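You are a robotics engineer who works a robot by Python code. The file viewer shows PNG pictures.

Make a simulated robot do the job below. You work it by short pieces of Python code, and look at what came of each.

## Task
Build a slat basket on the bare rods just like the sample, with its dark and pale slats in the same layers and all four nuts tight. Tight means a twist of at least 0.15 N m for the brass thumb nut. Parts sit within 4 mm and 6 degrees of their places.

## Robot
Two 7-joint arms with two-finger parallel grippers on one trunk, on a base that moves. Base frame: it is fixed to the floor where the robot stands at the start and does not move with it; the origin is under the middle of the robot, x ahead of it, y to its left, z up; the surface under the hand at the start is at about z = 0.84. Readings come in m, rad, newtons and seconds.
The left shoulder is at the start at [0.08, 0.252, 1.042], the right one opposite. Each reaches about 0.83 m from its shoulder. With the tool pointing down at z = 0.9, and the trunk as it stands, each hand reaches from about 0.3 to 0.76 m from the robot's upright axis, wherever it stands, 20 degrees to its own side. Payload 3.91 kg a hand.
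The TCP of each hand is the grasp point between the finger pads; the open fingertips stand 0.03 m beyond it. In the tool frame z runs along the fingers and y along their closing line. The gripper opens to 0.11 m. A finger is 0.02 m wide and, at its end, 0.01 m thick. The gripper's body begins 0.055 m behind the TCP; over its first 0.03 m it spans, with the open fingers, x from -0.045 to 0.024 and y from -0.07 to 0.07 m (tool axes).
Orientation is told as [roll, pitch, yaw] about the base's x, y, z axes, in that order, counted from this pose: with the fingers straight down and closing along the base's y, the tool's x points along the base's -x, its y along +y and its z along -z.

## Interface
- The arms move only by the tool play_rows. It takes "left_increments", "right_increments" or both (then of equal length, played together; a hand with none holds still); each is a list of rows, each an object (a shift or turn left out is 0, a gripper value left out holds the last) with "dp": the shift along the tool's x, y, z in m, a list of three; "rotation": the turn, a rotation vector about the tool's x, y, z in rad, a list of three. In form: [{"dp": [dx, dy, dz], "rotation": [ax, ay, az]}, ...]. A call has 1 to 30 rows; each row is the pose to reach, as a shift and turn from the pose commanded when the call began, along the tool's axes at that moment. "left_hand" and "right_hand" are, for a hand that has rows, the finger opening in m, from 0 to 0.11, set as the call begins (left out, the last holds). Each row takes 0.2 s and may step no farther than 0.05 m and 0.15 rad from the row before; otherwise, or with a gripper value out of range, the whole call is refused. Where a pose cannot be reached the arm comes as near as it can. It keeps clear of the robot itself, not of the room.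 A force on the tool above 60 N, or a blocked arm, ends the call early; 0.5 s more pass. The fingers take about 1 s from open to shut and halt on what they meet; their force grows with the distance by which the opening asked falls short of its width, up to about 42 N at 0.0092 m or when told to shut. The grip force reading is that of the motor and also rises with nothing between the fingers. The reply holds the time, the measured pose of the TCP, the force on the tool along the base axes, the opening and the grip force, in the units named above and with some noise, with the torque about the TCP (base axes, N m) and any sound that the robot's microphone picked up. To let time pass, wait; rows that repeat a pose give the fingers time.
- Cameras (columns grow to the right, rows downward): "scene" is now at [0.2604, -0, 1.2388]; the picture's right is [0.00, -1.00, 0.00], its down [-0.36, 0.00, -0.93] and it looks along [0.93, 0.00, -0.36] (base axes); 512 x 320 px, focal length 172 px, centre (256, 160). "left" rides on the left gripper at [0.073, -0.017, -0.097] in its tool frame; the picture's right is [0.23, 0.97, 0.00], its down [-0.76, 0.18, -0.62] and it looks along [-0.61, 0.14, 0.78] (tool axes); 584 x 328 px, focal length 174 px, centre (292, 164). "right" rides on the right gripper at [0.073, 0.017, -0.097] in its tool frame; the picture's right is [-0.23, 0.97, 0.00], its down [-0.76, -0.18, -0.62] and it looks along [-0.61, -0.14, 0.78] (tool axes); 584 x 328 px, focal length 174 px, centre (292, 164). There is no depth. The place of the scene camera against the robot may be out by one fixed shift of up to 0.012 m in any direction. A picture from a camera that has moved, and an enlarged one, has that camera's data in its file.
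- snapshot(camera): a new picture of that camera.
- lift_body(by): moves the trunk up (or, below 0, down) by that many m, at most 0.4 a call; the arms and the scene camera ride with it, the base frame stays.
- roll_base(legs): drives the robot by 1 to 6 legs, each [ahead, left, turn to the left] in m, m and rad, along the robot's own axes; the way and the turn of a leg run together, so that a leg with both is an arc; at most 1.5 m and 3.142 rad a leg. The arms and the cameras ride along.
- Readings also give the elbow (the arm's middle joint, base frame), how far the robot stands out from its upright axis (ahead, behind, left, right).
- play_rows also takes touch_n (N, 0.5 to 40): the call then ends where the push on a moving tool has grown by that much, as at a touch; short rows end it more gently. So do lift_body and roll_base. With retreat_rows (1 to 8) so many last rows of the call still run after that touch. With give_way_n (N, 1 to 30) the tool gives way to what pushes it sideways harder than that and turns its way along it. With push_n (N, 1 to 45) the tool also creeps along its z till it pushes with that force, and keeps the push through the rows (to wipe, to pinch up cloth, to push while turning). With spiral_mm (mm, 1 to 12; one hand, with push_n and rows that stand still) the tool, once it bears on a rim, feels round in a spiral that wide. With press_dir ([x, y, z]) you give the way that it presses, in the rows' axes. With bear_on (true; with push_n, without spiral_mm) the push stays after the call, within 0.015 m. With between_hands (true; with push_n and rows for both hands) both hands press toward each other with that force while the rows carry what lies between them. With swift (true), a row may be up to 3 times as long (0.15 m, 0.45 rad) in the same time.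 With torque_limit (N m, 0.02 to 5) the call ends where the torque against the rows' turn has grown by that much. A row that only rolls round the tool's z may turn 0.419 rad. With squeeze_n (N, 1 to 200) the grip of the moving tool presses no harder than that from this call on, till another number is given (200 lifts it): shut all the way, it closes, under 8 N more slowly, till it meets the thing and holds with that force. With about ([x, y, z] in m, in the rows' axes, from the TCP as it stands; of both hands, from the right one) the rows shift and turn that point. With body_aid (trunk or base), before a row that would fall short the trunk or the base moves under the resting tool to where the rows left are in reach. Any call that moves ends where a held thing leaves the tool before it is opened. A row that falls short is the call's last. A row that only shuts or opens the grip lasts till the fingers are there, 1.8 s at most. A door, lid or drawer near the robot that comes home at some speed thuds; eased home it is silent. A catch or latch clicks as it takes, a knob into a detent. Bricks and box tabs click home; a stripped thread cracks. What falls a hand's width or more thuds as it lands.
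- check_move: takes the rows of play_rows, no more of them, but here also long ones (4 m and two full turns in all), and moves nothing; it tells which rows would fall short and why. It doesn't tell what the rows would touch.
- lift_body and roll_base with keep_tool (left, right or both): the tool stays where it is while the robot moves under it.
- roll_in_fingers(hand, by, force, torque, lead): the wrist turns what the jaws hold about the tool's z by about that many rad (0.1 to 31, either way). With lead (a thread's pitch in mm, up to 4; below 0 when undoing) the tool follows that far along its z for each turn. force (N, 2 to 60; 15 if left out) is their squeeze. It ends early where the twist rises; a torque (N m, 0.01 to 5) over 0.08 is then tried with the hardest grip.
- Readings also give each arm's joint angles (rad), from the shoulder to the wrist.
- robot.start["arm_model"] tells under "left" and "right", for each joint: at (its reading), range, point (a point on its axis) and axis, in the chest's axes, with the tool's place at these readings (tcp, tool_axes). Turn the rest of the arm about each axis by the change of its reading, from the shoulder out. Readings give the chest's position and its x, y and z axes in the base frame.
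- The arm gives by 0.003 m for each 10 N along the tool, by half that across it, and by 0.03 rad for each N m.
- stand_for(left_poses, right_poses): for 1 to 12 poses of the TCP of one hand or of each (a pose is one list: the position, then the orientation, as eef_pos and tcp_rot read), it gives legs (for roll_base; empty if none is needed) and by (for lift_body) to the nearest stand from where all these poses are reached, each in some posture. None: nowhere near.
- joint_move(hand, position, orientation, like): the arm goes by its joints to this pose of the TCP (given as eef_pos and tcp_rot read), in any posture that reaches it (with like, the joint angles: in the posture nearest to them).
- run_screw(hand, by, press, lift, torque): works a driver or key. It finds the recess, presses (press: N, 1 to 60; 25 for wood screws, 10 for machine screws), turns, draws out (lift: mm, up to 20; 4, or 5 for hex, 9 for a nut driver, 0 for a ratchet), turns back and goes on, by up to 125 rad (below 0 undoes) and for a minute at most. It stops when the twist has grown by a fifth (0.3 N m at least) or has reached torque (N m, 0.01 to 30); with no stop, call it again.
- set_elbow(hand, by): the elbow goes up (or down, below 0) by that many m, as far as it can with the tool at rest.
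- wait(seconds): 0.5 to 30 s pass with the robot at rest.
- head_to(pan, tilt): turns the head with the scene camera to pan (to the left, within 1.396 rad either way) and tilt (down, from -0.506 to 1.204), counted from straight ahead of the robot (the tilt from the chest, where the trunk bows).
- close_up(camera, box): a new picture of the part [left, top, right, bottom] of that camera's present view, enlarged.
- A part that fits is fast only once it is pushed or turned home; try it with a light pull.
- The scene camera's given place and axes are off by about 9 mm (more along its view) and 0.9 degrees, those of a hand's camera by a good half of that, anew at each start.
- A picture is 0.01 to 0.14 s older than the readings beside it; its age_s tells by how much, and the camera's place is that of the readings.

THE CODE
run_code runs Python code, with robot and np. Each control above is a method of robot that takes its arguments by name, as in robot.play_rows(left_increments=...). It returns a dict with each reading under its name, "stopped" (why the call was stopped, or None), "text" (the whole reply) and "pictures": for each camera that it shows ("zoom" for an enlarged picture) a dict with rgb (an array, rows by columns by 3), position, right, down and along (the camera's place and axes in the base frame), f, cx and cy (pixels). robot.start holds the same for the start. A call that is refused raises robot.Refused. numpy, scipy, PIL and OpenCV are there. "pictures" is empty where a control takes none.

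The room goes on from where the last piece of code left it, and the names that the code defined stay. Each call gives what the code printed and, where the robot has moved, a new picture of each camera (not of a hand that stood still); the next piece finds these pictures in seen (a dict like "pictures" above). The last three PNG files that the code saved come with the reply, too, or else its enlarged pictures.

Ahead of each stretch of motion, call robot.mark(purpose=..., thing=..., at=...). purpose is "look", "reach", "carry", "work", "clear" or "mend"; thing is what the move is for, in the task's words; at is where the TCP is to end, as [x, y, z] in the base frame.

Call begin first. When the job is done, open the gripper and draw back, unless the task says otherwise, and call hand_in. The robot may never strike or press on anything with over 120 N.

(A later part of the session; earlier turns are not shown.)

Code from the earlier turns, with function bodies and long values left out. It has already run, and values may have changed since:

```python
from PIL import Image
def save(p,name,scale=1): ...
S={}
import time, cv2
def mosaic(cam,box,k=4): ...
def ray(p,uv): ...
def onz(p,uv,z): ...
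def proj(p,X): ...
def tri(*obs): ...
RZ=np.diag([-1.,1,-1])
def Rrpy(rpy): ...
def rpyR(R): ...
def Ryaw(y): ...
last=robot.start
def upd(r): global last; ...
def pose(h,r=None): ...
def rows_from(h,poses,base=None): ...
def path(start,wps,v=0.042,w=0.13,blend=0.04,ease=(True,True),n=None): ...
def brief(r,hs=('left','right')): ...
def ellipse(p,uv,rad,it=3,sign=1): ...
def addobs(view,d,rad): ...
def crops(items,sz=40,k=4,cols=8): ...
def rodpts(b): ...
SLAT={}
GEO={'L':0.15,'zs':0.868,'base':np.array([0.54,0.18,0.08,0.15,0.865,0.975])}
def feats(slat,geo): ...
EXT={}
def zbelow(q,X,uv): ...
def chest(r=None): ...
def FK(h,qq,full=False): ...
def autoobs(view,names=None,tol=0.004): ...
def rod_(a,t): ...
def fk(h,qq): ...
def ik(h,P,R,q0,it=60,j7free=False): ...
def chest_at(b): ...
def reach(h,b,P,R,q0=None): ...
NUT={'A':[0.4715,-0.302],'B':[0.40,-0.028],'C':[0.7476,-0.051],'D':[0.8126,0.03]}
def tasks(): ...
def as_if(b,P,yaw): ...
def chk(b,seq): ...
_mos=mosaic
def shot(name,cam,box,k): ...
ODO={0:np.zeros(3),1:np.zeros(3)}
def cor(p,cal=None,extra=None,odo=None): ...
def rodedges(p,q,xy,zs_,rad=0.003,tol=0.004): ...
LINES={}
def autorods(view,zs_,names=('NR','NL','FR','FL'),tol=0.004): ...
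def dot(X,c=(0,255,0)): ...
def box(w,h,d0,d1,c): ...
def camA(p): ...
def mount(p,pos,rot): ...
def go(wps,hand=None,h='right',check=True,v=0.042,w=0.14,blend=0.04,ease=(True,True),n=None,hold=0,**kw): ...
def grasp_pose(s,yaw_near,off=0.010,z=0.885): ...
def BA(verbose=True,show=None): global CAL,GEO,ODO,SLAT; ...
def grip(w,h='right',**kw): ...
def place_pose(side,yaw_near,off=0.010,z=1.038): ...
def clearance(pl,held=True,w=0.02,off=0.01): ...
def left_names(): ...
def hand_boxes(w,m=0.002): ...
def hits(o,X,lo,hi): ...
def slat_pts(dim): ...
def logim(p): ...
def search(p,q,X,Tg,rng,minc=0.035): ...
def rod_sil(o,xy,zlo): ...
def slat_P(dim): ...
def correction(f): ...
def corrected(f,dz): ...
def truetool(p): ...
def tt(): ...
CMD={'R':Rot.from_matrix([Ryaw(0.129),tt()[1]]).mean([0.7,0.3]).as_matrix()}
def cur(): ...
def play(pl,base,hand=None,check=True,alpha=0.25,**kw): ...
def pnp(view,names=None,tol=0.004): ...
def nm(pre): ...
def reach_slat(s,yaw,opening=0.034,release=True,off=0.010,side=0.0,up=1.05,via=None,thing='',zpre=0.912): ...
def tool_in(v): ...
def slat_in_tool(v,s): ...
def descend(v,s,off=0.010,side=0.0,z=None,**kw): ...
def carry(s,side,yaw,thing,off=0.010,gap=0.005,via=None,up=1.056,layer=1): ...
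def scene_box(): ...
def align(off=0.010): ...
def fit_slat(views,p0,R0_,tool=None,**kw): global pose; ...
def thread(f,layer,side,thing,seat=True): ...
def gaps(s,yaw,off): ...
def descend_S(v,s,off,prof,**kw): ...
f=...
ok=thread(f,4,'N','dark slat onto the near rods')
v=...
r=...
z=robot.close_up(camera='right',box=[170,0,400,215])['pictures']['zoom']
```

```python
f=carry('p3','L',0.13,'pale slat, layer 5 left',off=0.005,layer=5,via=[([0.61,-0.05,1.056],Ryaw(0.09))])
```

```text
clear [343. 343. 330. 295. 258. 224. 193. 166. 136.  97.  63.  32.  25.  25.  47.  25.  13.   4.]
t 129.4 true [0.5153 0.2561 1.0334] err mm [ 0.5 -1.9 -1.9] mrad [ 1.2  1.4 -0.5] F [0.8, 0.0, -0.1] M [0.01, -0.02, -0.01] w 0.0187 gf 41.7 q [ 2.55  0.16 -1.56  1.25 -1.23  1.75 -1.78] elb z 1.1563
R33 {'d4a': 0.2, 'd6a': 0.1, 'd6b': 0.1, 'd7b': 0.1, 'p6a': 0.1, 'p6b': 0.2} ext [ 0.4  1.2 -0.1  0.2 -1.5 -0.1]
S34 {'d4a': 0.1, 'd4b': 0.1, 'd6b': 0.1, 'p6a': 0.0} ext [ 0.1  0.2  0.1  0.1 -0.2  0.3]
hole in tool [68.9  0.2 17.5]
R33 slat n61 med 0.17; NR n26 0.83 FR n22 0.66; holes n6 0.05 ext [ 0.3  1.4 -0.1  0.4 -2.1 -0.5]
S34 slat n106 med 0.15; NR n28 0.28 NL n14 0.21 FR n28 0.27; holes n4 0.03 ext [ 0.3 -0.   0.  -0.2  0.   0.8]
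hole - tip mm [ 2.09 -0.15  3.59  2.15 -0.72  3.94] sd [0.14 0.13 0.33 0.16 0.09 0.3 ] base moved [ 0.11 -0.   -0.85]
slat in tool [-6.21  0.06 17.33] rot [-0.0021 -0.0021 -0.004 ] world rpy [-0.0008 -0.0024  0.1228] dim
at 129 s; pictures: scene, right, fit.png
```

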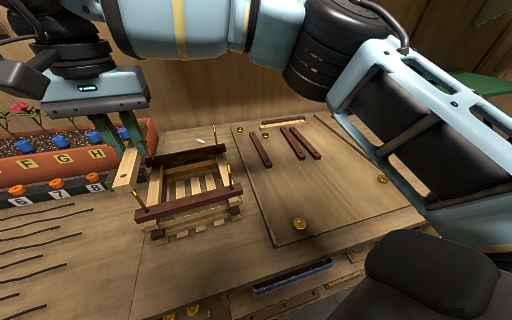

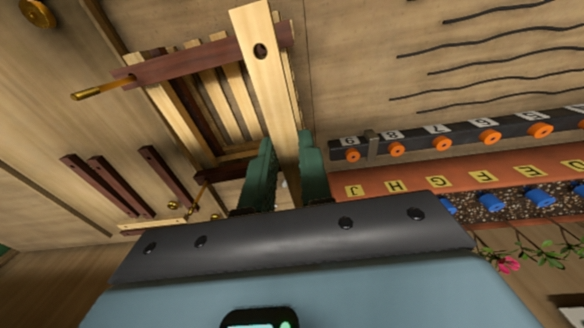

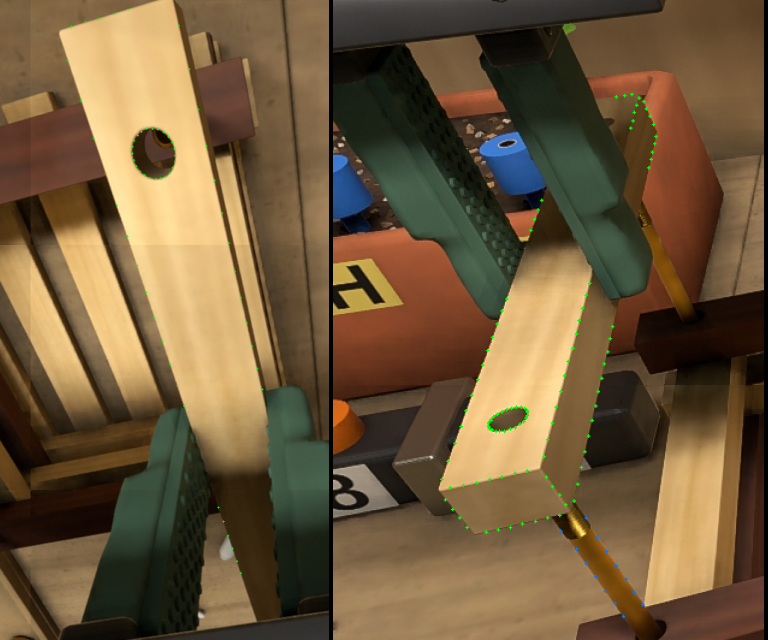

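```python
GEO['base'][:3]=f['b'][:3]
ok=thread(f,5,'L','pale slat onto the left rods')
s0=dict(robot.start['pictures']['scene'],cam='scene',head=0.0,stand=0); q0=cor(s0)
Image.fromarray(s0['rgb'][25:135,130:512]).resize((382*4,110*4),Image.BICUBIC).save('a.png')
q=cor(S['Sc2'],extra=EXT['Sc2']); zb=0.8448
A_,B_=onz(q,(490,457),zb),onz(q,(1900,432),zb); print('bench back',A_,B_)
nw=np.cross(B_-A_,[0,0,1]); nw/=np.linalg.norm(nw)
def onwall(q,uv,back=0):
    o,d=ray(q,uv); return o+d*((A_-o)@nw+back*np.sign(nw[0]))/(d@nw)
for uv in [(184,69),(300,70.5),(426,72.7)]: print('shelf/wall',onwall(q0,uv))
zsh=onwall(q0,(300,70.5))[2]
for uv in [(167,50.3),(300,53.5),(436,57.3)]: print('front bottom',onz(q0,uv,zsh))
print(robot.stand_for(right_poses=[[0.807,-0.104,0.8845,0,0,-1.5],[0.816,-0.15,0.8845,0,0,-1.5],[0.812,0.032,0.885,0,0,-0.5],[0.52,0.258,1.04,0,0,0.13],[0.455,0.185,1.04,0,0,-1.44],[0.465,0.1,1.03,0,0,-0.5]])['text'])
```

```text
correct [-2.1  0.4  0. ] [0.  0.  3.9] gap 3.8 full 67.8
t 131.3 true [0.514  0.2581 1.0129] err mm [ 0.8  1.5 -0.7] mrad [ 1.6 -0.  -4.6] F [0.0, -0.1, -0.4] M [-0.02, 0.01, -0.01] w 0.0187 gf 42.1 q [ 2.55  0.17 -1.6   1.3  -1.22  1.7  -1.76] elb z 1.1547
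went 20.4 of 67.8
t 132.6 true [0.512  0.259  0.9645] err mm [-1.5  2.  -0.3] mrad [ 0.5  1.6 -4.1] F [0.9, 0.6, -0.1] M [-0.05, 0.09, 0.04] w 0.0187 gf 42.1 q [ 2.48  0.19 -1.63  1.38 -1.27  1.63 -1.72] elb z 1.1303
went 68.8 of 67.8
bench back [0.8829 0.311  0.8448] [ 0.9448 -0.6969  0.8448]
shelf/wall [0.8872 0.2411 1.3115]
shelf/wall [ 0.9108 -0.1425  1.3136]
shelf/wall [ 0.9383 -0.5914  1.3144]
front bottom [0.6378 0.1731 1.3136]
front bottom [ 0.6528 -0.0831  1.3136]
front bottom [ 0.6746 -0.3719  1.3136]
legs: [[0.0, -0.15, 0.0], [0.0, 0.0, 0.524]]
by: 0.0
at 133 s; pictures: scene, right, b.png, a.png
```

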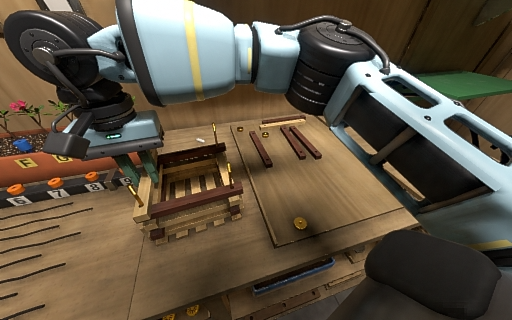

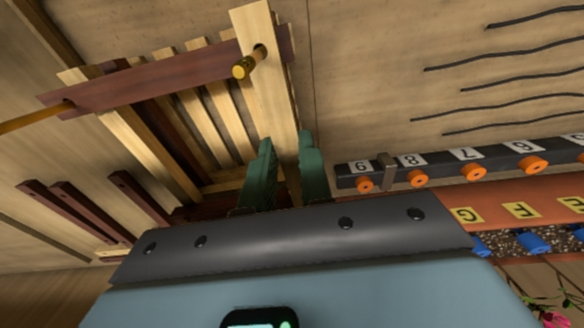

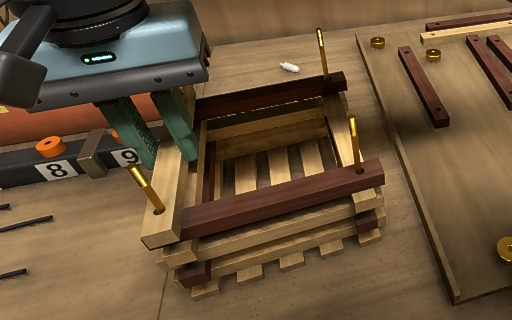

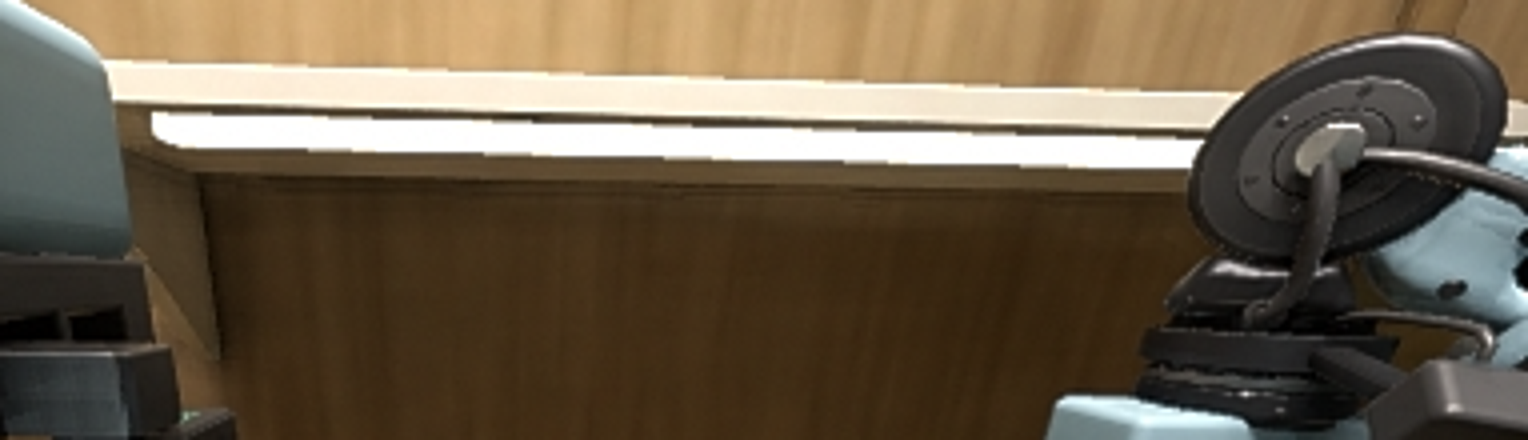

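```python
b=[0.01,0.0,0.70]
def chk2(b,seq):
    bx,by,bt=last['robot x, y, heading']
    ps=[as_if(b,k,y) for k,y in seq]
    return robot.check_move(right_increments=rows_from('right',ps))['text']
print(chk2(b,[([0.62,0.05,1.05],-0.5),([0.807,-0.104,0.96],-1.5),([0.807,-0.104,0.8845],-1.5),([0.807,-0.104,0.96],-1.5),([0.53,0.109,1.056],0.13),([0.53,0.109,0.96],0.13),([0.53,0.109,1.056],0.13),([0.685,-0.13,0.8845],0),([0.455,0.185,1.056],-1.44),([0.455,0.185,0.98],-1.44),([0.455,0.185,1.056],-1.44)]))
print(chk2(b,[([0.62,0.05,1.05],-0.5),([0.82,-0.15,0.96],-1.5),([0.82,-0.15,0.8845],-1.5),([0.52,0.258,1.056],0.13),([0.812,0.032,0.95],-0.5),([0.812,0.032,0.885],-0.5),([0.595,0.268,1.04],-0.5)]))
for k,P,y in(('nD',[0.812,0.032,0.885],0),('nA',[0.47,-0.30,0.885],0),('d8',[0.82,-0.15,0.885],-1.5)):
    print(k,reach('right',b,P,Ryaw(y)))
for o in(0.01,0.025,0.03,0.035): print(o,gaps('p6',-1.5,o))
```

```text
every row is in reach
every row is in reach
nD (array([ 2.2322,  0.8327, -1.6028,  0.8825, -1.5466,  1.622 , -2.3919]), np.float64(2.956795653956017e-16), array([ 0.5671, -0.1551,  1.0585]), np.float64(0.38508075066077896))
nA (array([ 1.8748,  2.4474, -1.3582,  2.4055, -1.4035,  1.4318, -2.472 ]), np.float64(1.6181349529159767e-16), array([ 0.2126, -0.4661,  1.1126]), np.float64(0.10775413041619908))
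d8 (array([ 2.1378,  1.2033, -1.4173,  1.0247, -1.6475,  1.6838, -1.125 ]), np.float64(1.653880831056839e-16), array([ 0.5396, -0.2749,  1.0427]), np.float64(0.32334371364930603))
0.01 [('d8', np.float64(13.7)), ('d6', np.float64(9.3))]
0.025 [('d8', np.float64(13.8)), ('d6', np.float64(9.3))]
0.03 [('d8', np.float64(13.8)), ('d6', np.float64(9.3))]
0.035 [('d8', np.float64(13.8)), ('d6', np.float64(45.1))]
at 133 s; pictures: scene
```

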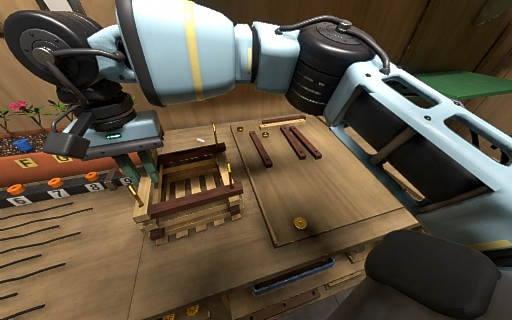

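```python
gp,gR=grasp_pose('p6',-1.5,0.037)
robot.mark(purpose='reach',thing='far pale slat for layer 5',at=gp.round(3).tolist())
b=cur(); wps=[(np.r_[b[0][:2],1.055],b[1]),([0.60,0.06,1.05],Ryaw(-0.7)),([0.68,-0.03,0.99],Ryaw(-1.25))]
pl=path(b,wps,w=0.14,v=0.045); c=clearance([b]+pl,held=False,w=0.03); print(c); assert c.min()>8
r=play([b]+pl,b,hand=0.0265)
r=upd(robot.roll_base(legs=[[-0.0335,-0.074,0.339]],keep_tool='right')); brief(r)
STAND=2; ODO[2]=np.zeros(3); CMD['R']=tt()[1]; print(tt()[0],rpyR(tt()[1]))
shot('Sc5','scene',[128,64,435,256],5); save(S['Sc5'],'a.png')
```

```text
[ 44.  51.  57.  64.  62.  64.  46.  26.  24.  27.  47.  78. 105. 104. 104.]
t 136.6 true [ 0.6792 -0.0342  0.9913] err mm [-0.8 -4.2  1.3] mrad [ 2.2 -5.2 -3.7] F [-0.4, -0.3, -0.1] M [0.01, 0.01, -0.01] w 0.0266 gf 0.1 q [ 2.56  0.79 -1.76  1.31 -1.33  1.73 -1.01] elb z 1.1267
t 140.1 stopped: None
  left pos [0.0725, 0.6504, 1.0887] rot [-0.003, 0.004, 0.851] F [-0.2, 0.6, 0.3] M [-0.01, 0.0, -0.01] w 0.1099 gf 0.0 q [2.915, 1.143, -1.822, 1.525, -1.269, 2.018, -2.578]
  right pos [0.6806, -0.0337, 0.9925] rot [0.004, -0.003, -1.251] F [0.0, 0.6, 0.0] M [0.01, 0.01, -0.03] w 0.0266 gf 0.1 q [2.686, 1.203, -1.789, 1.628, -1.374, 1.829, -0.763]
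  chest [0.0587, 0.0398, 1.0428] base [0.0071, -0.0073, 0.698]
[ 0.6792 -0.0335  0.9916] [ 0.0025 -0.0023 -1.2471]
at 140 s; pictures: scene, right, left, a.png
```

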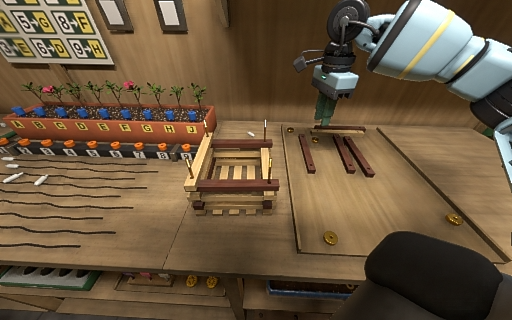

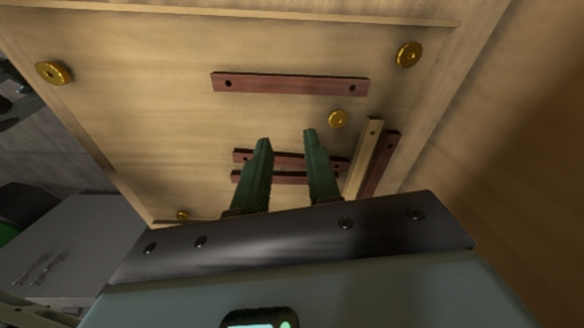

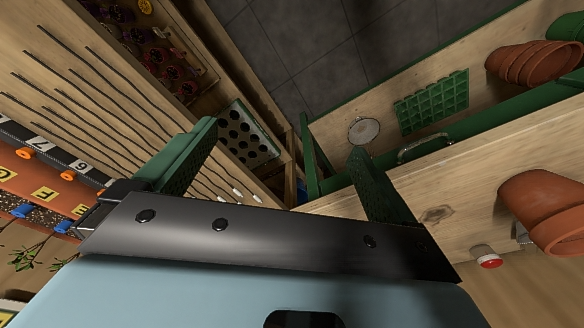

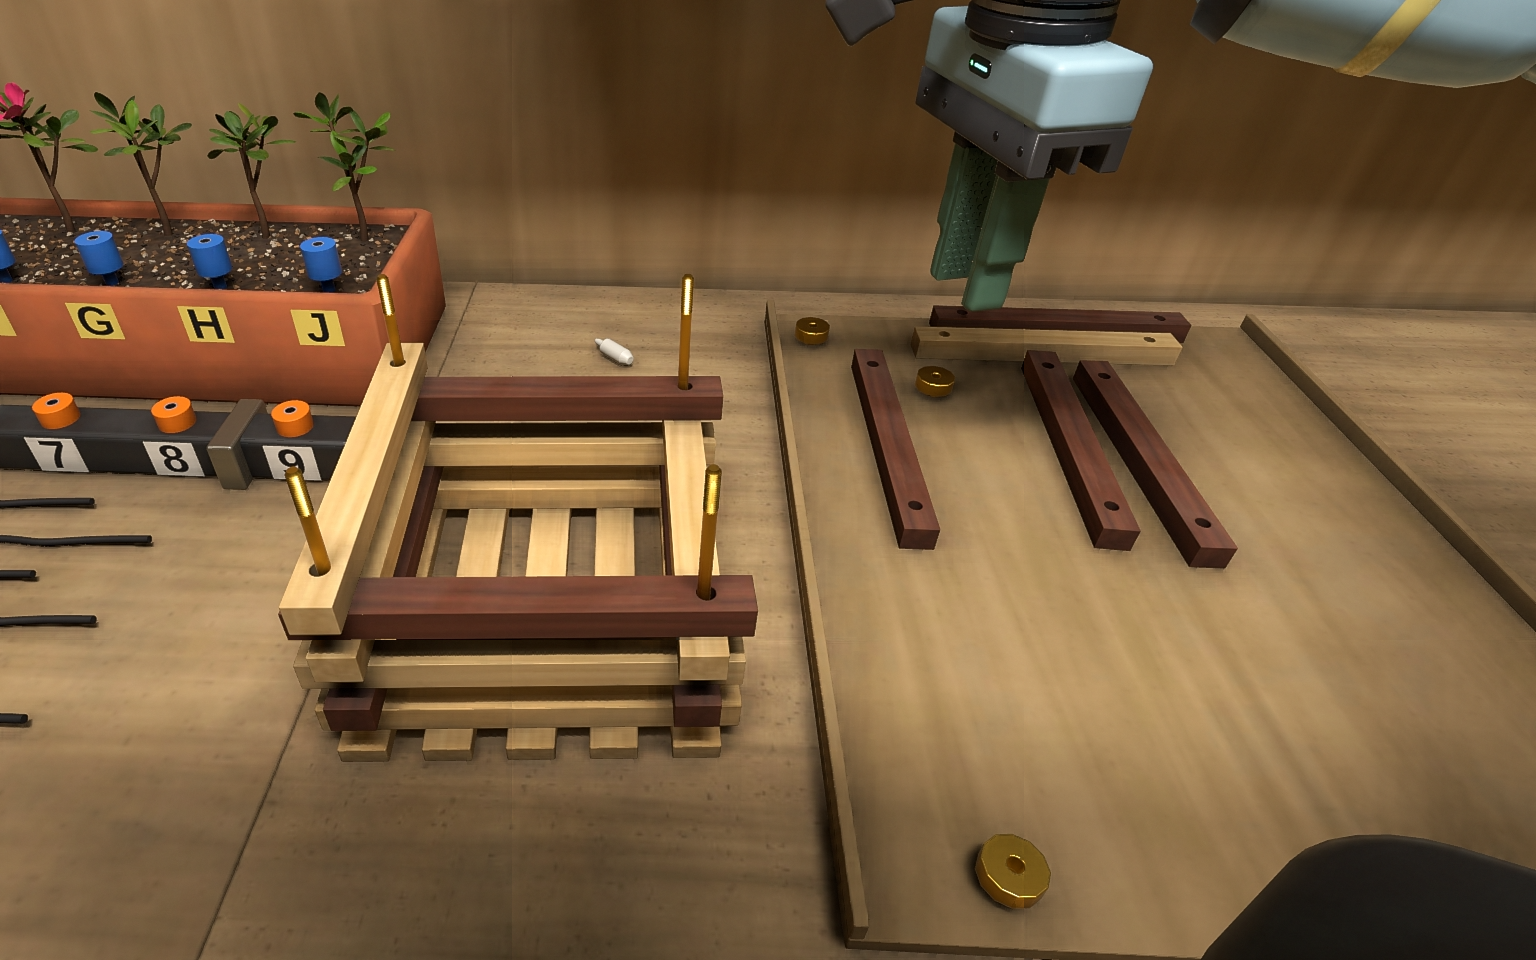

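```python
shot('R40','right',[0,0,486,218],6)
for v in('Sc5','R40'): print(pnp(v,tol=0.006))
print(len(autorods('Sc5',np.arange(0.955,0.975,0.003),tol=0.003)))
F=feats(SLAT,GEO); q=cor(S['Sc5'],extra=EXT['Sc5']); print([(l[0],round(float((proj(q,np.r_[F[l[0]+'t'][:2],l[1]])-l[2])@l[3]),1)) for l in LINES['Sc5']])
items=[]
for v,sz in(('Sc5',110),('R40',200)):
    q=cor(S[v],extra=EXT[v])
    for k,c in NUT.items():
        uv=proj(q,np.r_[c,0.865]); items.append((v,k,uv))
print(items)
a=crops([(S[v],uv,[uv]) for v,k,uv in items if v=='Sc5'],100,4,4); b_=crops([(S[v],uv,[uv]) for v,k,uv in items if v=='R40'],200,2,4)
Image.fromarray(np.vstack([a,b_])).save('a.png')
```

```text
Sc5 {'d4a': 0.2, 'd4b': 0.1, 'd6a': 0.1, 'd6b': 0.0, 'd7a': 0.1, 'd7b': 0.1, 'p6a': 0.1, 'p6b': 0.1} ext [ 1.6  0.1  0.1  0.1 -0.3  0.4]
[ 0.0016  0.0001  0.0001  0.0001 -0.0003  0.0004]
R40 {'d4a': 0.1, 'd4b': 0.2, 'd6a': 0.2, 'd6b': 0.2, 'd8a': 0.2, 'p6a': 0.3} ext [ 0.2 -0.4  0.5 -0.5  0.1 -0.5]
[ 0.0002 -0.0004  0.0005 -0.0005  0.0001 -0.0005]
28
[('NR', 0.5), ('NR', 0.4), ('NR', 0.5), ('NR', 0.2), ('NR', 0.3), ('NR', 0.3), ('NR', 0.2), ('NL', 1.0), ('NL', 0.9), ('NL', 1.0), ('NL', 0.9), ('NL', 1.0), ('NL', 1.0), ('NL', 1.0), ('FR', 0.5), ('FR', 0.6), ('FR', 0.8), ('FR', 0.7), ('FR', 0.8), ('FR', 0.7), ('FR', 0.7), ('FL', 0.9), ('FL', 1.0), ('FL', 0.5), ('FL', 0.6), ('FL', 0.7), ('FL', 0.7), ('FL', 1.0)]
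[('Sc5', 'A', array([1639.5443,  768.0464])), ('Sc5', 'B', array([1016.4702,  860.1327])), ('Sc5', 'C', array([937.7878, 376.217 ])), ('Sc5', 'D', array([815.7048, 322.5643])), ('R40', 'A', array([1092.2654, 1305.0068])), ('R40', 'B', array([300.3974, 449.9897])), ('R40', 'C', array([2022.195 ,  723.3926])), ('R40', 'D', array([2475.3153,  349.4467]))]
at 140 s; pictures: a.png
```

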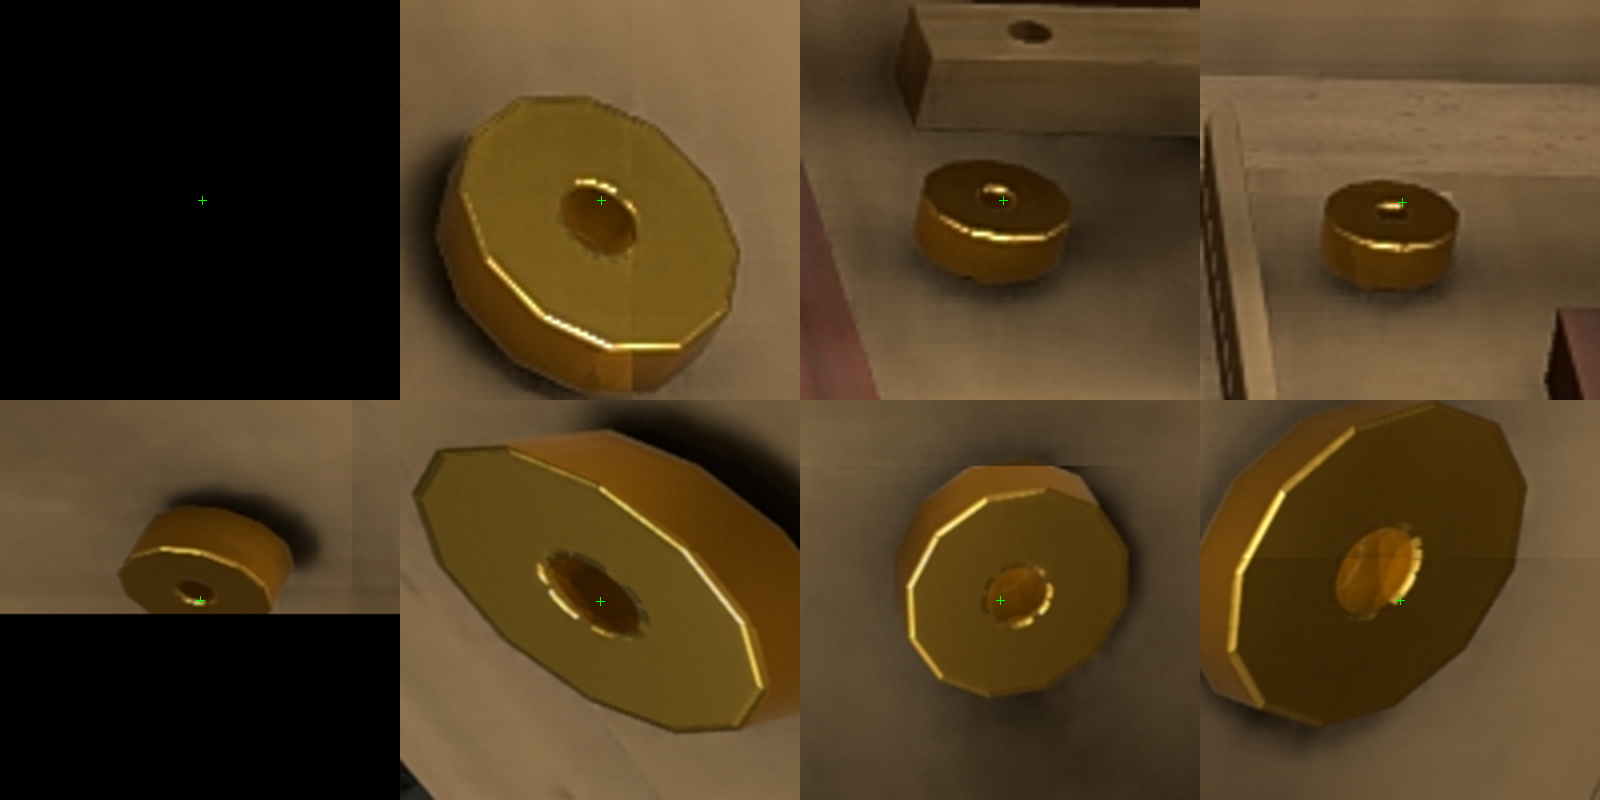

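```python
SCOFF=np.array([0.0018,0.0001,0.0001])
def shot(name,cam,box,k):
    p=_mos(cam,box,k); p['head']=last['robot x, y, heading'][2]; p['stand']=STAND; p['tool']=pose('right')
    if cam=='scene': p['position']=p['position']+SCOFF
    S[name]=p; return p
gp,gR=grasp_pose('p6',-1.5,0.037); gp=gp-0.001*gR[:,1]
b=cur(); pl=path(b,[(np.r_[gp[:2],0.955],gR),(np.r_[gp[:2],0.908],gR)],w=0.14,v=0.04)
r=play(pl,b)
v=nm('R'); shot(v,'right',[73,0,511,246],4); pnp(v); print(slat_in_tool(v,'p6'))
Image.fromarray(S[v]['rgb']).resize((876,492),Image.LANCZOS).save('a.png')
```

```text
t 142.2 true [ 0.8062 -0.1003  0.9101] err mm [1.2 1.6 2.1] mrad [ 0.6 -2.6 -3.7] F [0.5, 0.3, -0.3] M [0.0, 0.0, -0.02] w 0.0266 gf 0.1 q [ 2.48  1.14 -1.85  1.09 -1.46  1.64 -1.  ] elb z 1.0735
R35 {'d6a': 0.1, 'd7a': 0.1, 'd8a': 0.4, 'p6a': 0.3} ext [-0.3 -2.3 -0.7 -0.5  1.   1.3]
[[ 0.0388  0.0001  0.0425]
 [-0.1112  0.0004  0.0425]]
at 142 s; pictures: scene, right, a.png
```

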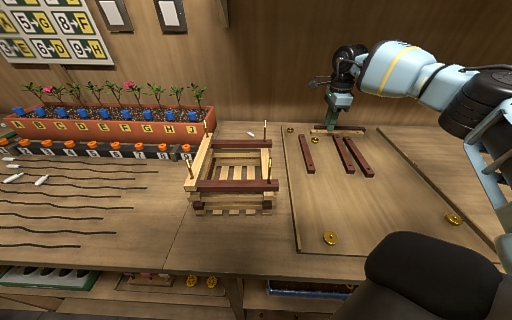

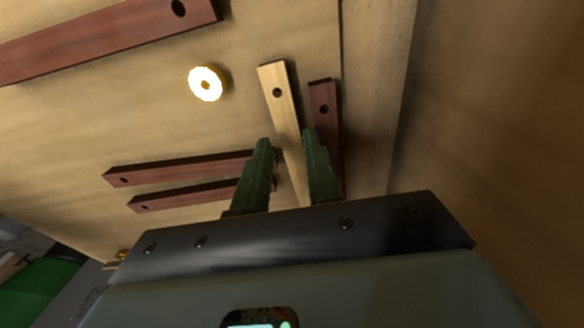

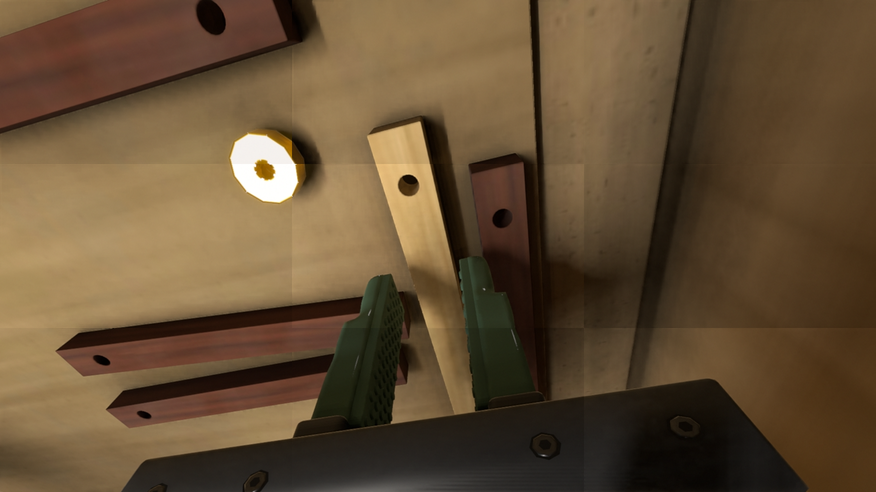

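```python
r=descend(v,'p6',off=0.037,side=-0.0012,touch_n=4)
if not r['stopped']:
    f=carry('p6','R',0.13,'pale slat, layer 5 right',off=0.037,layer=5,via=[([0.67,-0.05,1.04],Ryaw(-0.85)),([0.58,0.02,1.056],Ryaw(-0.35))])
```

```text
to go [ -1.    0.7 -25. ]
t 143.7 true [ 0.8043 -0.102   0.8844] err mm [-0.9 -2.4 -0.8] mrad [-0.2 -2.2 -2.5] F [-0.3, 0.7, -0.2] M [0.01, -0.01, 0.0] w 0.0266 gf 0.0 q [ 2.43  1.15 -1.85  1.12 -1.46  1.58 -0.98] elb z 1.0693
clear [216. 216. 214. 193. 169. 156. 134. 116. 103.  99.  86.  68.  42.  26.  23.  13.   4.]
t 148.0 true [0.5028 0.1059 1.0344] err mm [ 0.6  0.8 -0.9] mrad [-1.   2.6 -1. ] F [-0.7, -0.7, -0.1] M [-0.03, 0.01, -0.01] w 0.0182 gf 42.2 q [ 2.67  0.87 -1.6   1.93 -1.13  1.79 -1.46] elb z 1.1475
R36 {'d4a': 0.1, 'd6a': 0.0, 'd6b': 0.1, 'd7a': 0.1, 'd7b': 0.1} ext [-0.   0.8 -0.1  0.5 -0.3  0.1]
S37 {'d4a': 0.1, 'd4b': 0.1, 'd6a': 0.0, 'd6b': 0.2, 'd7b': 0.3, 'd8b': 0.1} ext [0.1 0.  0.  0.2 0.1 0.1]
Traceback (most recent call last):
  File "code56", line 4, in <module>
    f=carry('p6','R',0.13,'pale slat, layer 5 right',off=0.037,layer=5,via=[([0.67,-0.05,1.04],Ryaw(-0.85)),([0.58,0.02,1.056],Ryaw(-0.35))])
  File "code34", line 17, in carry
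    return align(off)
  File "code34", line 29, in align
    o,d=ray(q,best[1]); Hn=o+d*((X-o)@R[:,2])/(d@R[:,2]); print('hole in tool',np.round(R.T@(Hn-p)*1000,1))
              ~~~~^^^
TypeError: 'NoneType' object is not subscriptable
at 148 s; pictures: scene, right, 673_zoom.png, 674_zoom.png, 675_zoom.png
```

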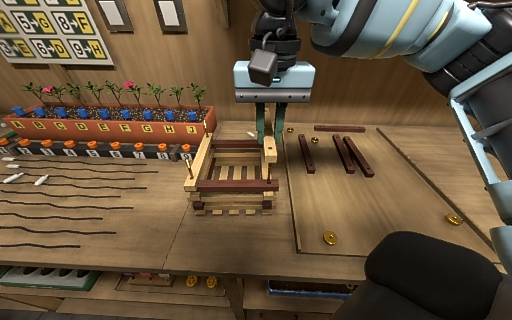

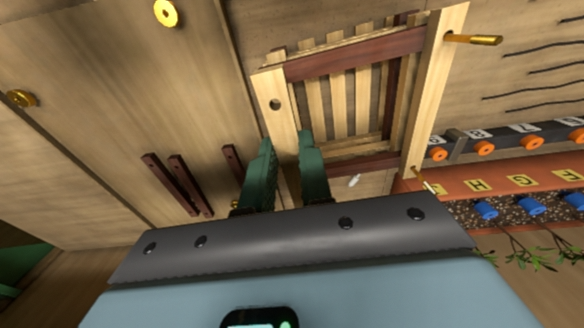

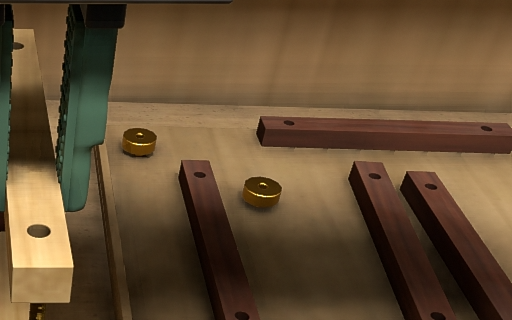

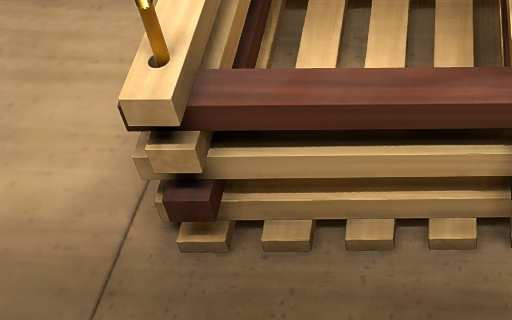

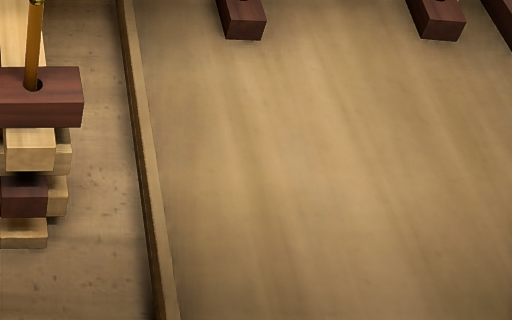

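```python
def align(off=0.010,views=None):
    if views: a,b=views
    else:
        a,b=nm('R'),nm('S'); shot(a,'right',[73,0,511,246],4); shot(b,'scene',scene_box(),5)
    pnp(a); pnp(b); p,R=tool_in(a); q=cor(S[a],extra=EXT[a])
    X=p+R@[0.075-off,0,0.0175]; best=None; t=np.arange(16)*np.pi/8
    ring=proj(q,X+0.004*np.c_[np.cos(t),np.sin(t),0*t]); _,(a0,b0),_=cv2.fitEllipse(ring.astype(np.float32))
    for dx in(0,-0.002,0.002,-0.004,0.004):
        c,el,e,kf=ellipse(S[a],proj(q,X+R[:,0]*dx),b0/2)
        if abs(el[0]/a0-1)<0.1 and abs(el[1]/b0-1)<0.1 and (best is None or e/kf<best[0]): best=(e/kf,c)
    o,d=ray(q,best[1]); Hn=o+d*((X-o)@R[:,2])/(d@R[:,2]); print('hole in tool',np.round(R.T@(Hn-p)*1000,1))
    f=fit_slat([a,b],Hn-R[:,0]*0.075,R@RZ,rngs=(0.002,0.0015,0.001,0.0006,0.0005),tool=(p,R)); f['views']=(a,b); return f
f=align(0.037,('R36','S37'))
```

```text
R36 {'d4a': 0.1, 'd6a': 0.0, 'd6b': 0.1, 'd7a': 0.1, 'd7b': 0.1} ext [-0.   0.8 -0.1  0.5 -0.3  0.1]
S37 {'d4a': 0.1, 'd4b': 0.1, 'd6a': 0.0, 'd6b': 0.2, 'd7b': 0.3, 'd8b': 0.1} ext [0.1 0.  0.  0.2 0.1 0.1]
hole in tool [38.2 -0.1 17.5]
R36 slat n53 med 0.12; NL n24 0.71 FL n4 0.33; holes n5 0.07 ext [ 0.1  1.   0.1  0.4 -0.  -0.1]
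S37 slat n91 med 0.13; NR n14 0.11 NL n24 0.33 FL n24 0.27; holes n6 0.09 ext [-0.  -0.1 -0.1  0.3 -0.2  0.2]
hole - tip mm [0.28 1.57 5.61 0.38 0.69 5.69] sd [0.14 0.14 0.31 0.14 0.16 0.28] base moved [-0.1   0.3   0.83]
slat in tool [-36.64  -0.09  16.32] rot [-0.0023 -0.0028 -0.0042] world rpy [-0.0025 -0.0005  0.1216] dim
at 148 s; pictures: fit.png
```

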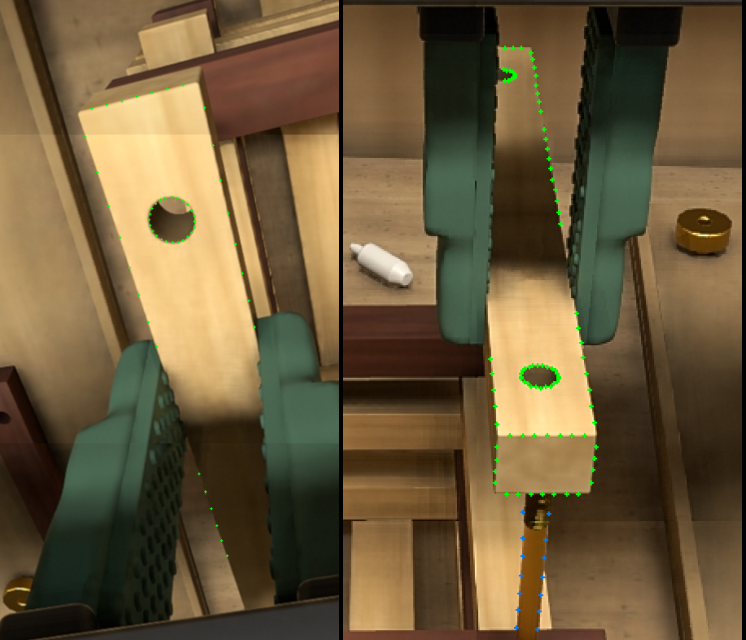

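```python
GEO['base'][:3]=f['b'][:3]
ok=thread(f,5,'R','pale slat onto the right rods')
if ok:
    print(gaps('d6',0,0.01))
    v=reach_slat('d6',0.0,opening=0.030,off=0.010,thing='dark slat for layer 6',zpre=0.908,up=1.045,via=[([0.60,-0.03,1.045],Ryaw(0.05))]); print(slat_in_tool(v,'d6'))
```

```text
correct [-0.3 -1.1  0. ] [0.  0.  5.9] gap 5.6 full 69.7
t 149.9 true [0.5025 0.1061 1.013 ] err mm [0.  1.6 0.3] mrad [-0.5  1.5  0.2] F [0.1, 0.6, -1.0] M [0.04, 0.02, 0.03] w 0.0182 gf 42.2 q [ 2.66  0.89 -1.63  1.97 -1.16  1.74 -1.47] elb z 1.1351
went 21.4 of 69.7
t 151.2 true [0.5029 0.1032 0.9649] err mm [ 0.4 -1.8  1. ] mrad [-2.3  1.7  3.1] F [0.7, 0.4, 1.5] M [-0.01, -0.09, -0.02] w 0.0182 gf 42.7 q [ 2.57  0.93 -1.66  2.05 -1.25  1.67 -1.45] elb z 1.1136
went 69.5 of 69.7
[('d4', np.float64(96.6)), ('d7', np.float64(20.4))]
clear [ 25.  28.  28.  39.  63.  81. 100. 129. 141. 158. 178. 183. 183.]
t 154.6 true [ 0.6827 -0.1283  0.9054] err mm [-0.3  0.5 -2.6] mrad [-2.6 -1.2  4.1] F [0.2, -0.2, -0.4] M [0.0, 0.01, 0.02] w 0.0298 gf 0.0 q [ 2.44  1.5  -1.67  1.77 -1.52  1.74 -2.16] elb z 1.0404
R38 {'d4b': 0.0, 'd6a': 0.1, 'd6b': 0.1, 'd7a': 0.1, 'd7b': 0.1} ext [-0.3 -0.8 -0.1 -0.5  0.3 -0.3]
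[[ 0.0644  0.0008  0.0383]
 [-0.0855  0.0002  0.0384]]
at 155 s; pictures: scene, right, b.png, a.png
```

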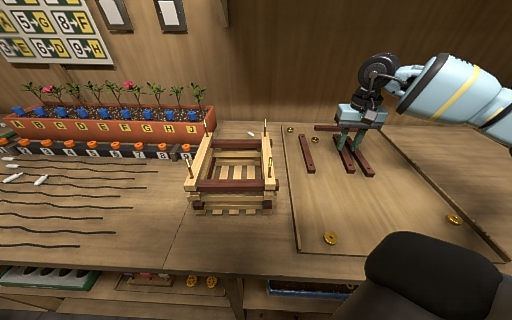

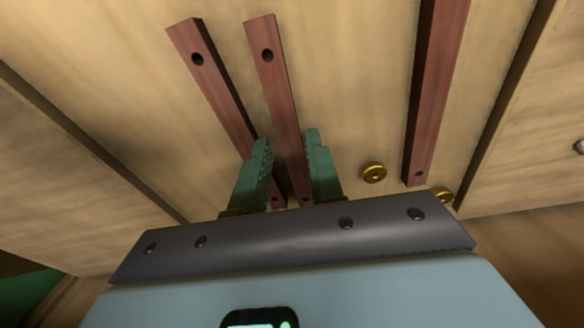

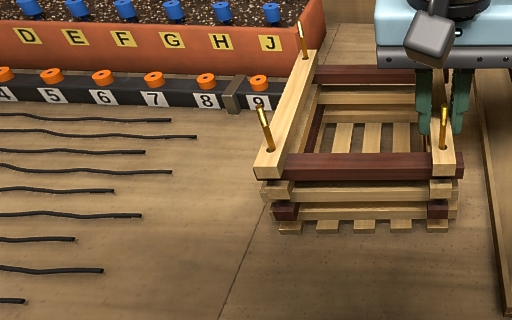

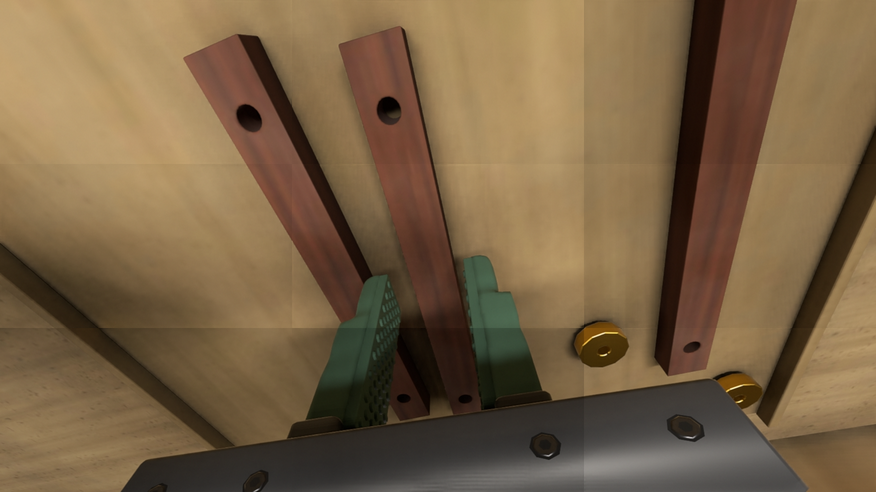

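```python
r=descend(v,'d6')
f=carry('d6','F',-1.44,'dark slat, layer 6 far',layer=6,via=[([0.63,-0.03,1.053],Ryaw(-0.7))],up=1.053)
```

```text
to go [  0.6   0.4 -20.8]
t 155.8 true [ 0.6841 -0.1274  0.8861] err mm [0.9 0.6 1.4] mrad [-2.7 -1.7  3.4] F [0.0, 0.1, -0.4] M [0.02, 0.0, 0.03] w 0.0298 gf 0.0 q [ 2.4   1.5  -1.68  1.77 -1.53  1.69 -2.16] elb z 1.038
clear [181. 181. 174. 165. 153. 143. 126.  98.  67.  36.  23.  22.  22.  21.  13.   4.]
t 159.9 true [0.6017 0.2023 1.0361] err mm [-0.8 -1.7  0.8] mrad [4.  0.5 5.2] F [-0.4, 0.0, -1.1] M [0.0, -0.02, -0.03] w 0.0187 gf 41.7 q [ 2.56  0.58 -1.61  1.33 -1.29  1.82 -0.23] elb z 1.1401
R39 {'d4b': 0.0} ext [ 0.2 -0.1  0.2 -0.2 -0.2  0.1]
S40 {'d4a': 0.0, 'd4b': 0.1, 'd7b': 0.1, 'd8b': 0.2} ext [ 0.1  0.  -0.1 -0.   0.   0.5]
hole in tool [65.4  0.6 17.5]
R39 slat n64 med 0.22; NR n14 0.63 NL n22 0.87; holes n1 0.03 ext [ 2.1 -0.   1.7  0.1  7.8  0.4]
S40 slat n97 med 0.44; NR n24 0.44 NL n24 0.25 FR n24 0.56 FL n24 0.45; holes n4 0.05 ext [-0.   0.1 -0.2 -0.1 -0.2  0.5]
hole - tip mm [ 0.35 -1.29  6.79 -0.16 -1.34  5.9 ] sd [0.24 0.09 0.36 0.22 0.1  0.31] base moved [-0.09 -0.1   0.74]
slat in tool [-9.79  0.85 17.63] rot [-0.0186  0.0022 -0.0079] world rpy [-0.0184  0.0059 -1.446 ] dim
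at 160 s; pictures: scene, right, fit.png
```

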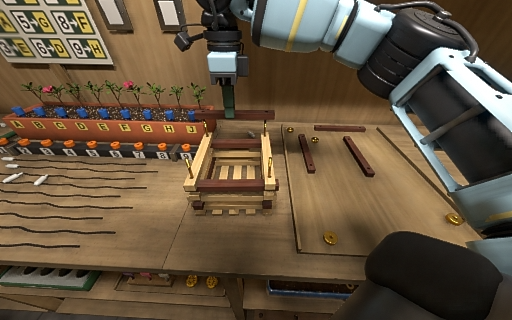

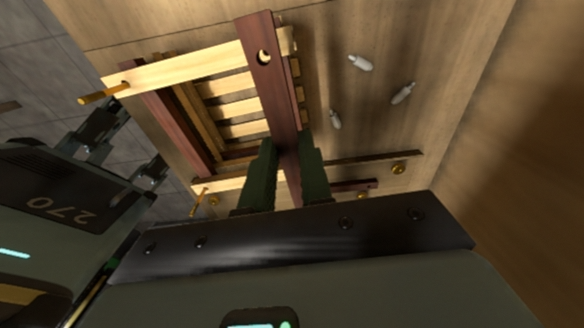

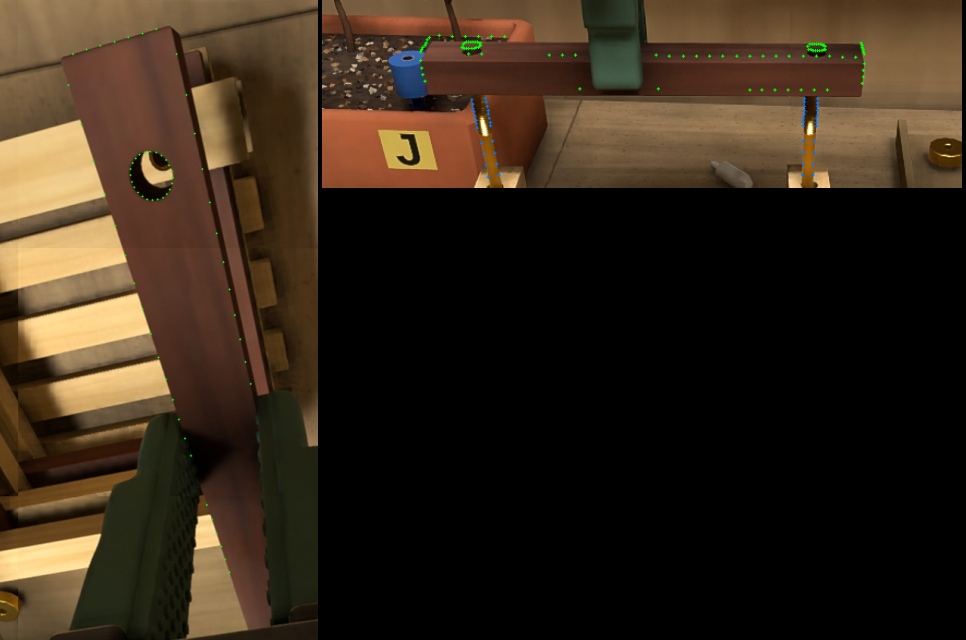

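```python
def align(off=0.010,views=None):
    if views: a,b=views
    else:
        a,b=nm('R'),nm('S'); shot(a,'right',[73,0,511,246],4); shot(b,'scene',scene_box(),5)
    pnp(a); pnp(b); p,R=tool_in(a); q=cor(S[a],extra=EXT[a]); qs=cor(S[b],extra=EXT[b]); t=np.arange(16)*np.pi/8
    def hole(view,q,X,steps,tol):
        ring=proj(q,X+0.004*np.c_[np.cos(t),np.sin(t),0*t]); _,(a0,b0),_=cv2.fitEllipse(ring.astype(np.float32)); best=None
        for d in steps:
            try: c,el,e,kf=ellipse(S[view],proj(q,X+d),b0/2)
            except Exception: continue
            if abs(el[0]/a0-1)<tol and abs(el[1]/b0-1)<tol and (best is None or e/kf<best[0]): best=(e/kf,c)
        return best
    X=p+R@[0.075-off,0,0.0175]; ha=hole(a,q,X,[R[:,0]*d for d in(0,-0.002,0.002,-0.004,0.004)],0.1)
    o,d=ray(q,ha[1]); Hn=o+d*((X-o)@R[:,2])/(d@R[:,2]); print('hole in tool',np.round(R.T@(Hn-p)*1000,1))
    hb=hole(b,qs,Hn,[np.array([0,y,z]) for y in(0,-0.002,0.002) for z in np.arange(-0.004,0.0041,0.001)],0.2)
    if hb is not None:
        H2,e=tri((q,ha[1]),(qs,hb[1])); print('triangulated, change',np.round((H2-Hn)*1000,1),'miss',np.round(e*1000,1)); Hn=H2
    f=fit_slat([a,b],Hn-R[:,0]*0.075,R@RZ,rngs=(0.0015,0.0015,0.001,0.0006,0.0005),tool=(p,R)); f['views']=(a,b); return f
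f=align(0.010,('R39','S40'))
```

```text
R39 {'d4b': 0.0} ext [ 0.2 -0.1  0.2 -0.2 -0.2  0.1]
S40 {'d4a': 0.0, 'd4b': 0.1, 'd7b': 0.1, 'd8b': 0.2} ext [ 0.1  0.  -0.1 -0.   0.   0.5]
hole in tool [65.4  0.6 17.5]
triangulated, change [-0.3 -0.3 -2.3] miss [0. 0.]
R39 slat n63 med 0.38; NR n18 0.72 NL n24 0.84; holes n1 0.10 ext [ 0.5  0.1  0.  -1.   0.4 -0.2]
S40 slat n153 med 0.19; NR n24 0.46 NL n24 0.33 FR n22 0.46 FL n24 0.44; holes n4 0.10 ext [-0.5 -0.2  0.2  0.6 -0.2  0.8]
hole - tip mm [ 0.53 -1.25  4.46 -0.04 -1.31  3.67] sd [0.18 0.08 0.36 0.17 0.09 0.29] base moved [-0.65 -0.12  0.79]
slat in tool [-9.7  -0.01 19.9 ] rot [ 0.0105  0.0014 -0.0083] world rpy [ 0.0106  0.0053 -1.4463] dim
at 160 s; pictures: fit.png
```

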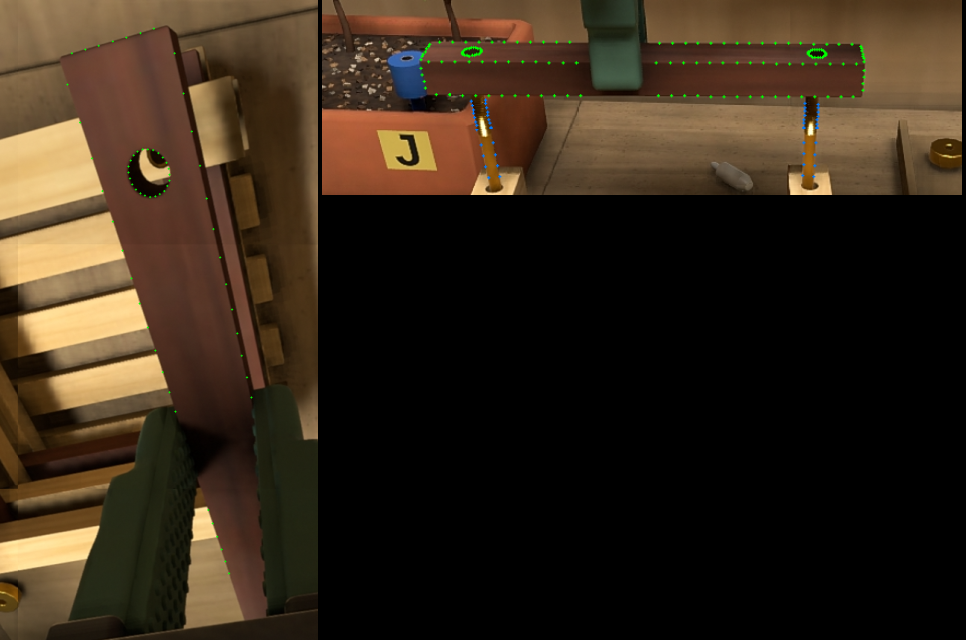

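```python
GEO['base'][:3]=0.5*(GEO['base'][:3]+f['b'][:3])
ok=thread(f,6,'F','dark slat onto the far rods')
if ok:
    v=reach_slat('d7',0.0,opening=0.032,off=0.010,thing='dark slat for layer 6',zpre=0.908,up=1.04,via=[([0.635,0.02,1.045],Ryaw(-0.7))]); print(slat_in_tool(v,'d7'))
```

```text
correct [-0.2  1.3  0. ] [0.  0.  3.9] gap 4.1 full 52.1
t 163.0 true [0.6017 0.2038 0.9826] err mm [0.3 0.2 1.6] mrad [-1.3 -0.6 -0.7] F [0.0, 0.3, 2.8] M [-0.15, -0.04, 0.04] w 0.0187 gf 41.8 q [ 2.48  0.62 -1.62  1.42 -1.34  1.74 -0.2 ] elb z 1.1175
went 53.5 of 52.1
clear [ 54.  55.  56.  33.  21.  21.  29.  51.  76. 104. 124. 142. 168. 197. 216. 224. 224.]
t 167.2 true [ 0.6733 -0.1696  0.9065] err mm [-0.7  0.9 -1.5] mrad [ 2.2  5.4 -7. ] F [-0.7, 0.4, -0.1] M [0.0, -0.01, -0.01] w 0.0316 gf 0.1 q [ 2.35  1.61 -1.55  1.8  -1.52  1.77 -2.3 ] elb z 1.0377
R41 {'d4b': 0.2, 'd7a': 0.1, 'd7b': 0.1} ext [-0.3 -0.6 -1.2 -0.3  0.6  0.9]
[[ 0.0637 -0.0009  0.0387]
 [-0.0863  0.      0.0378]]
at 167 s; pictures: scene, right, b.png, a.png
```

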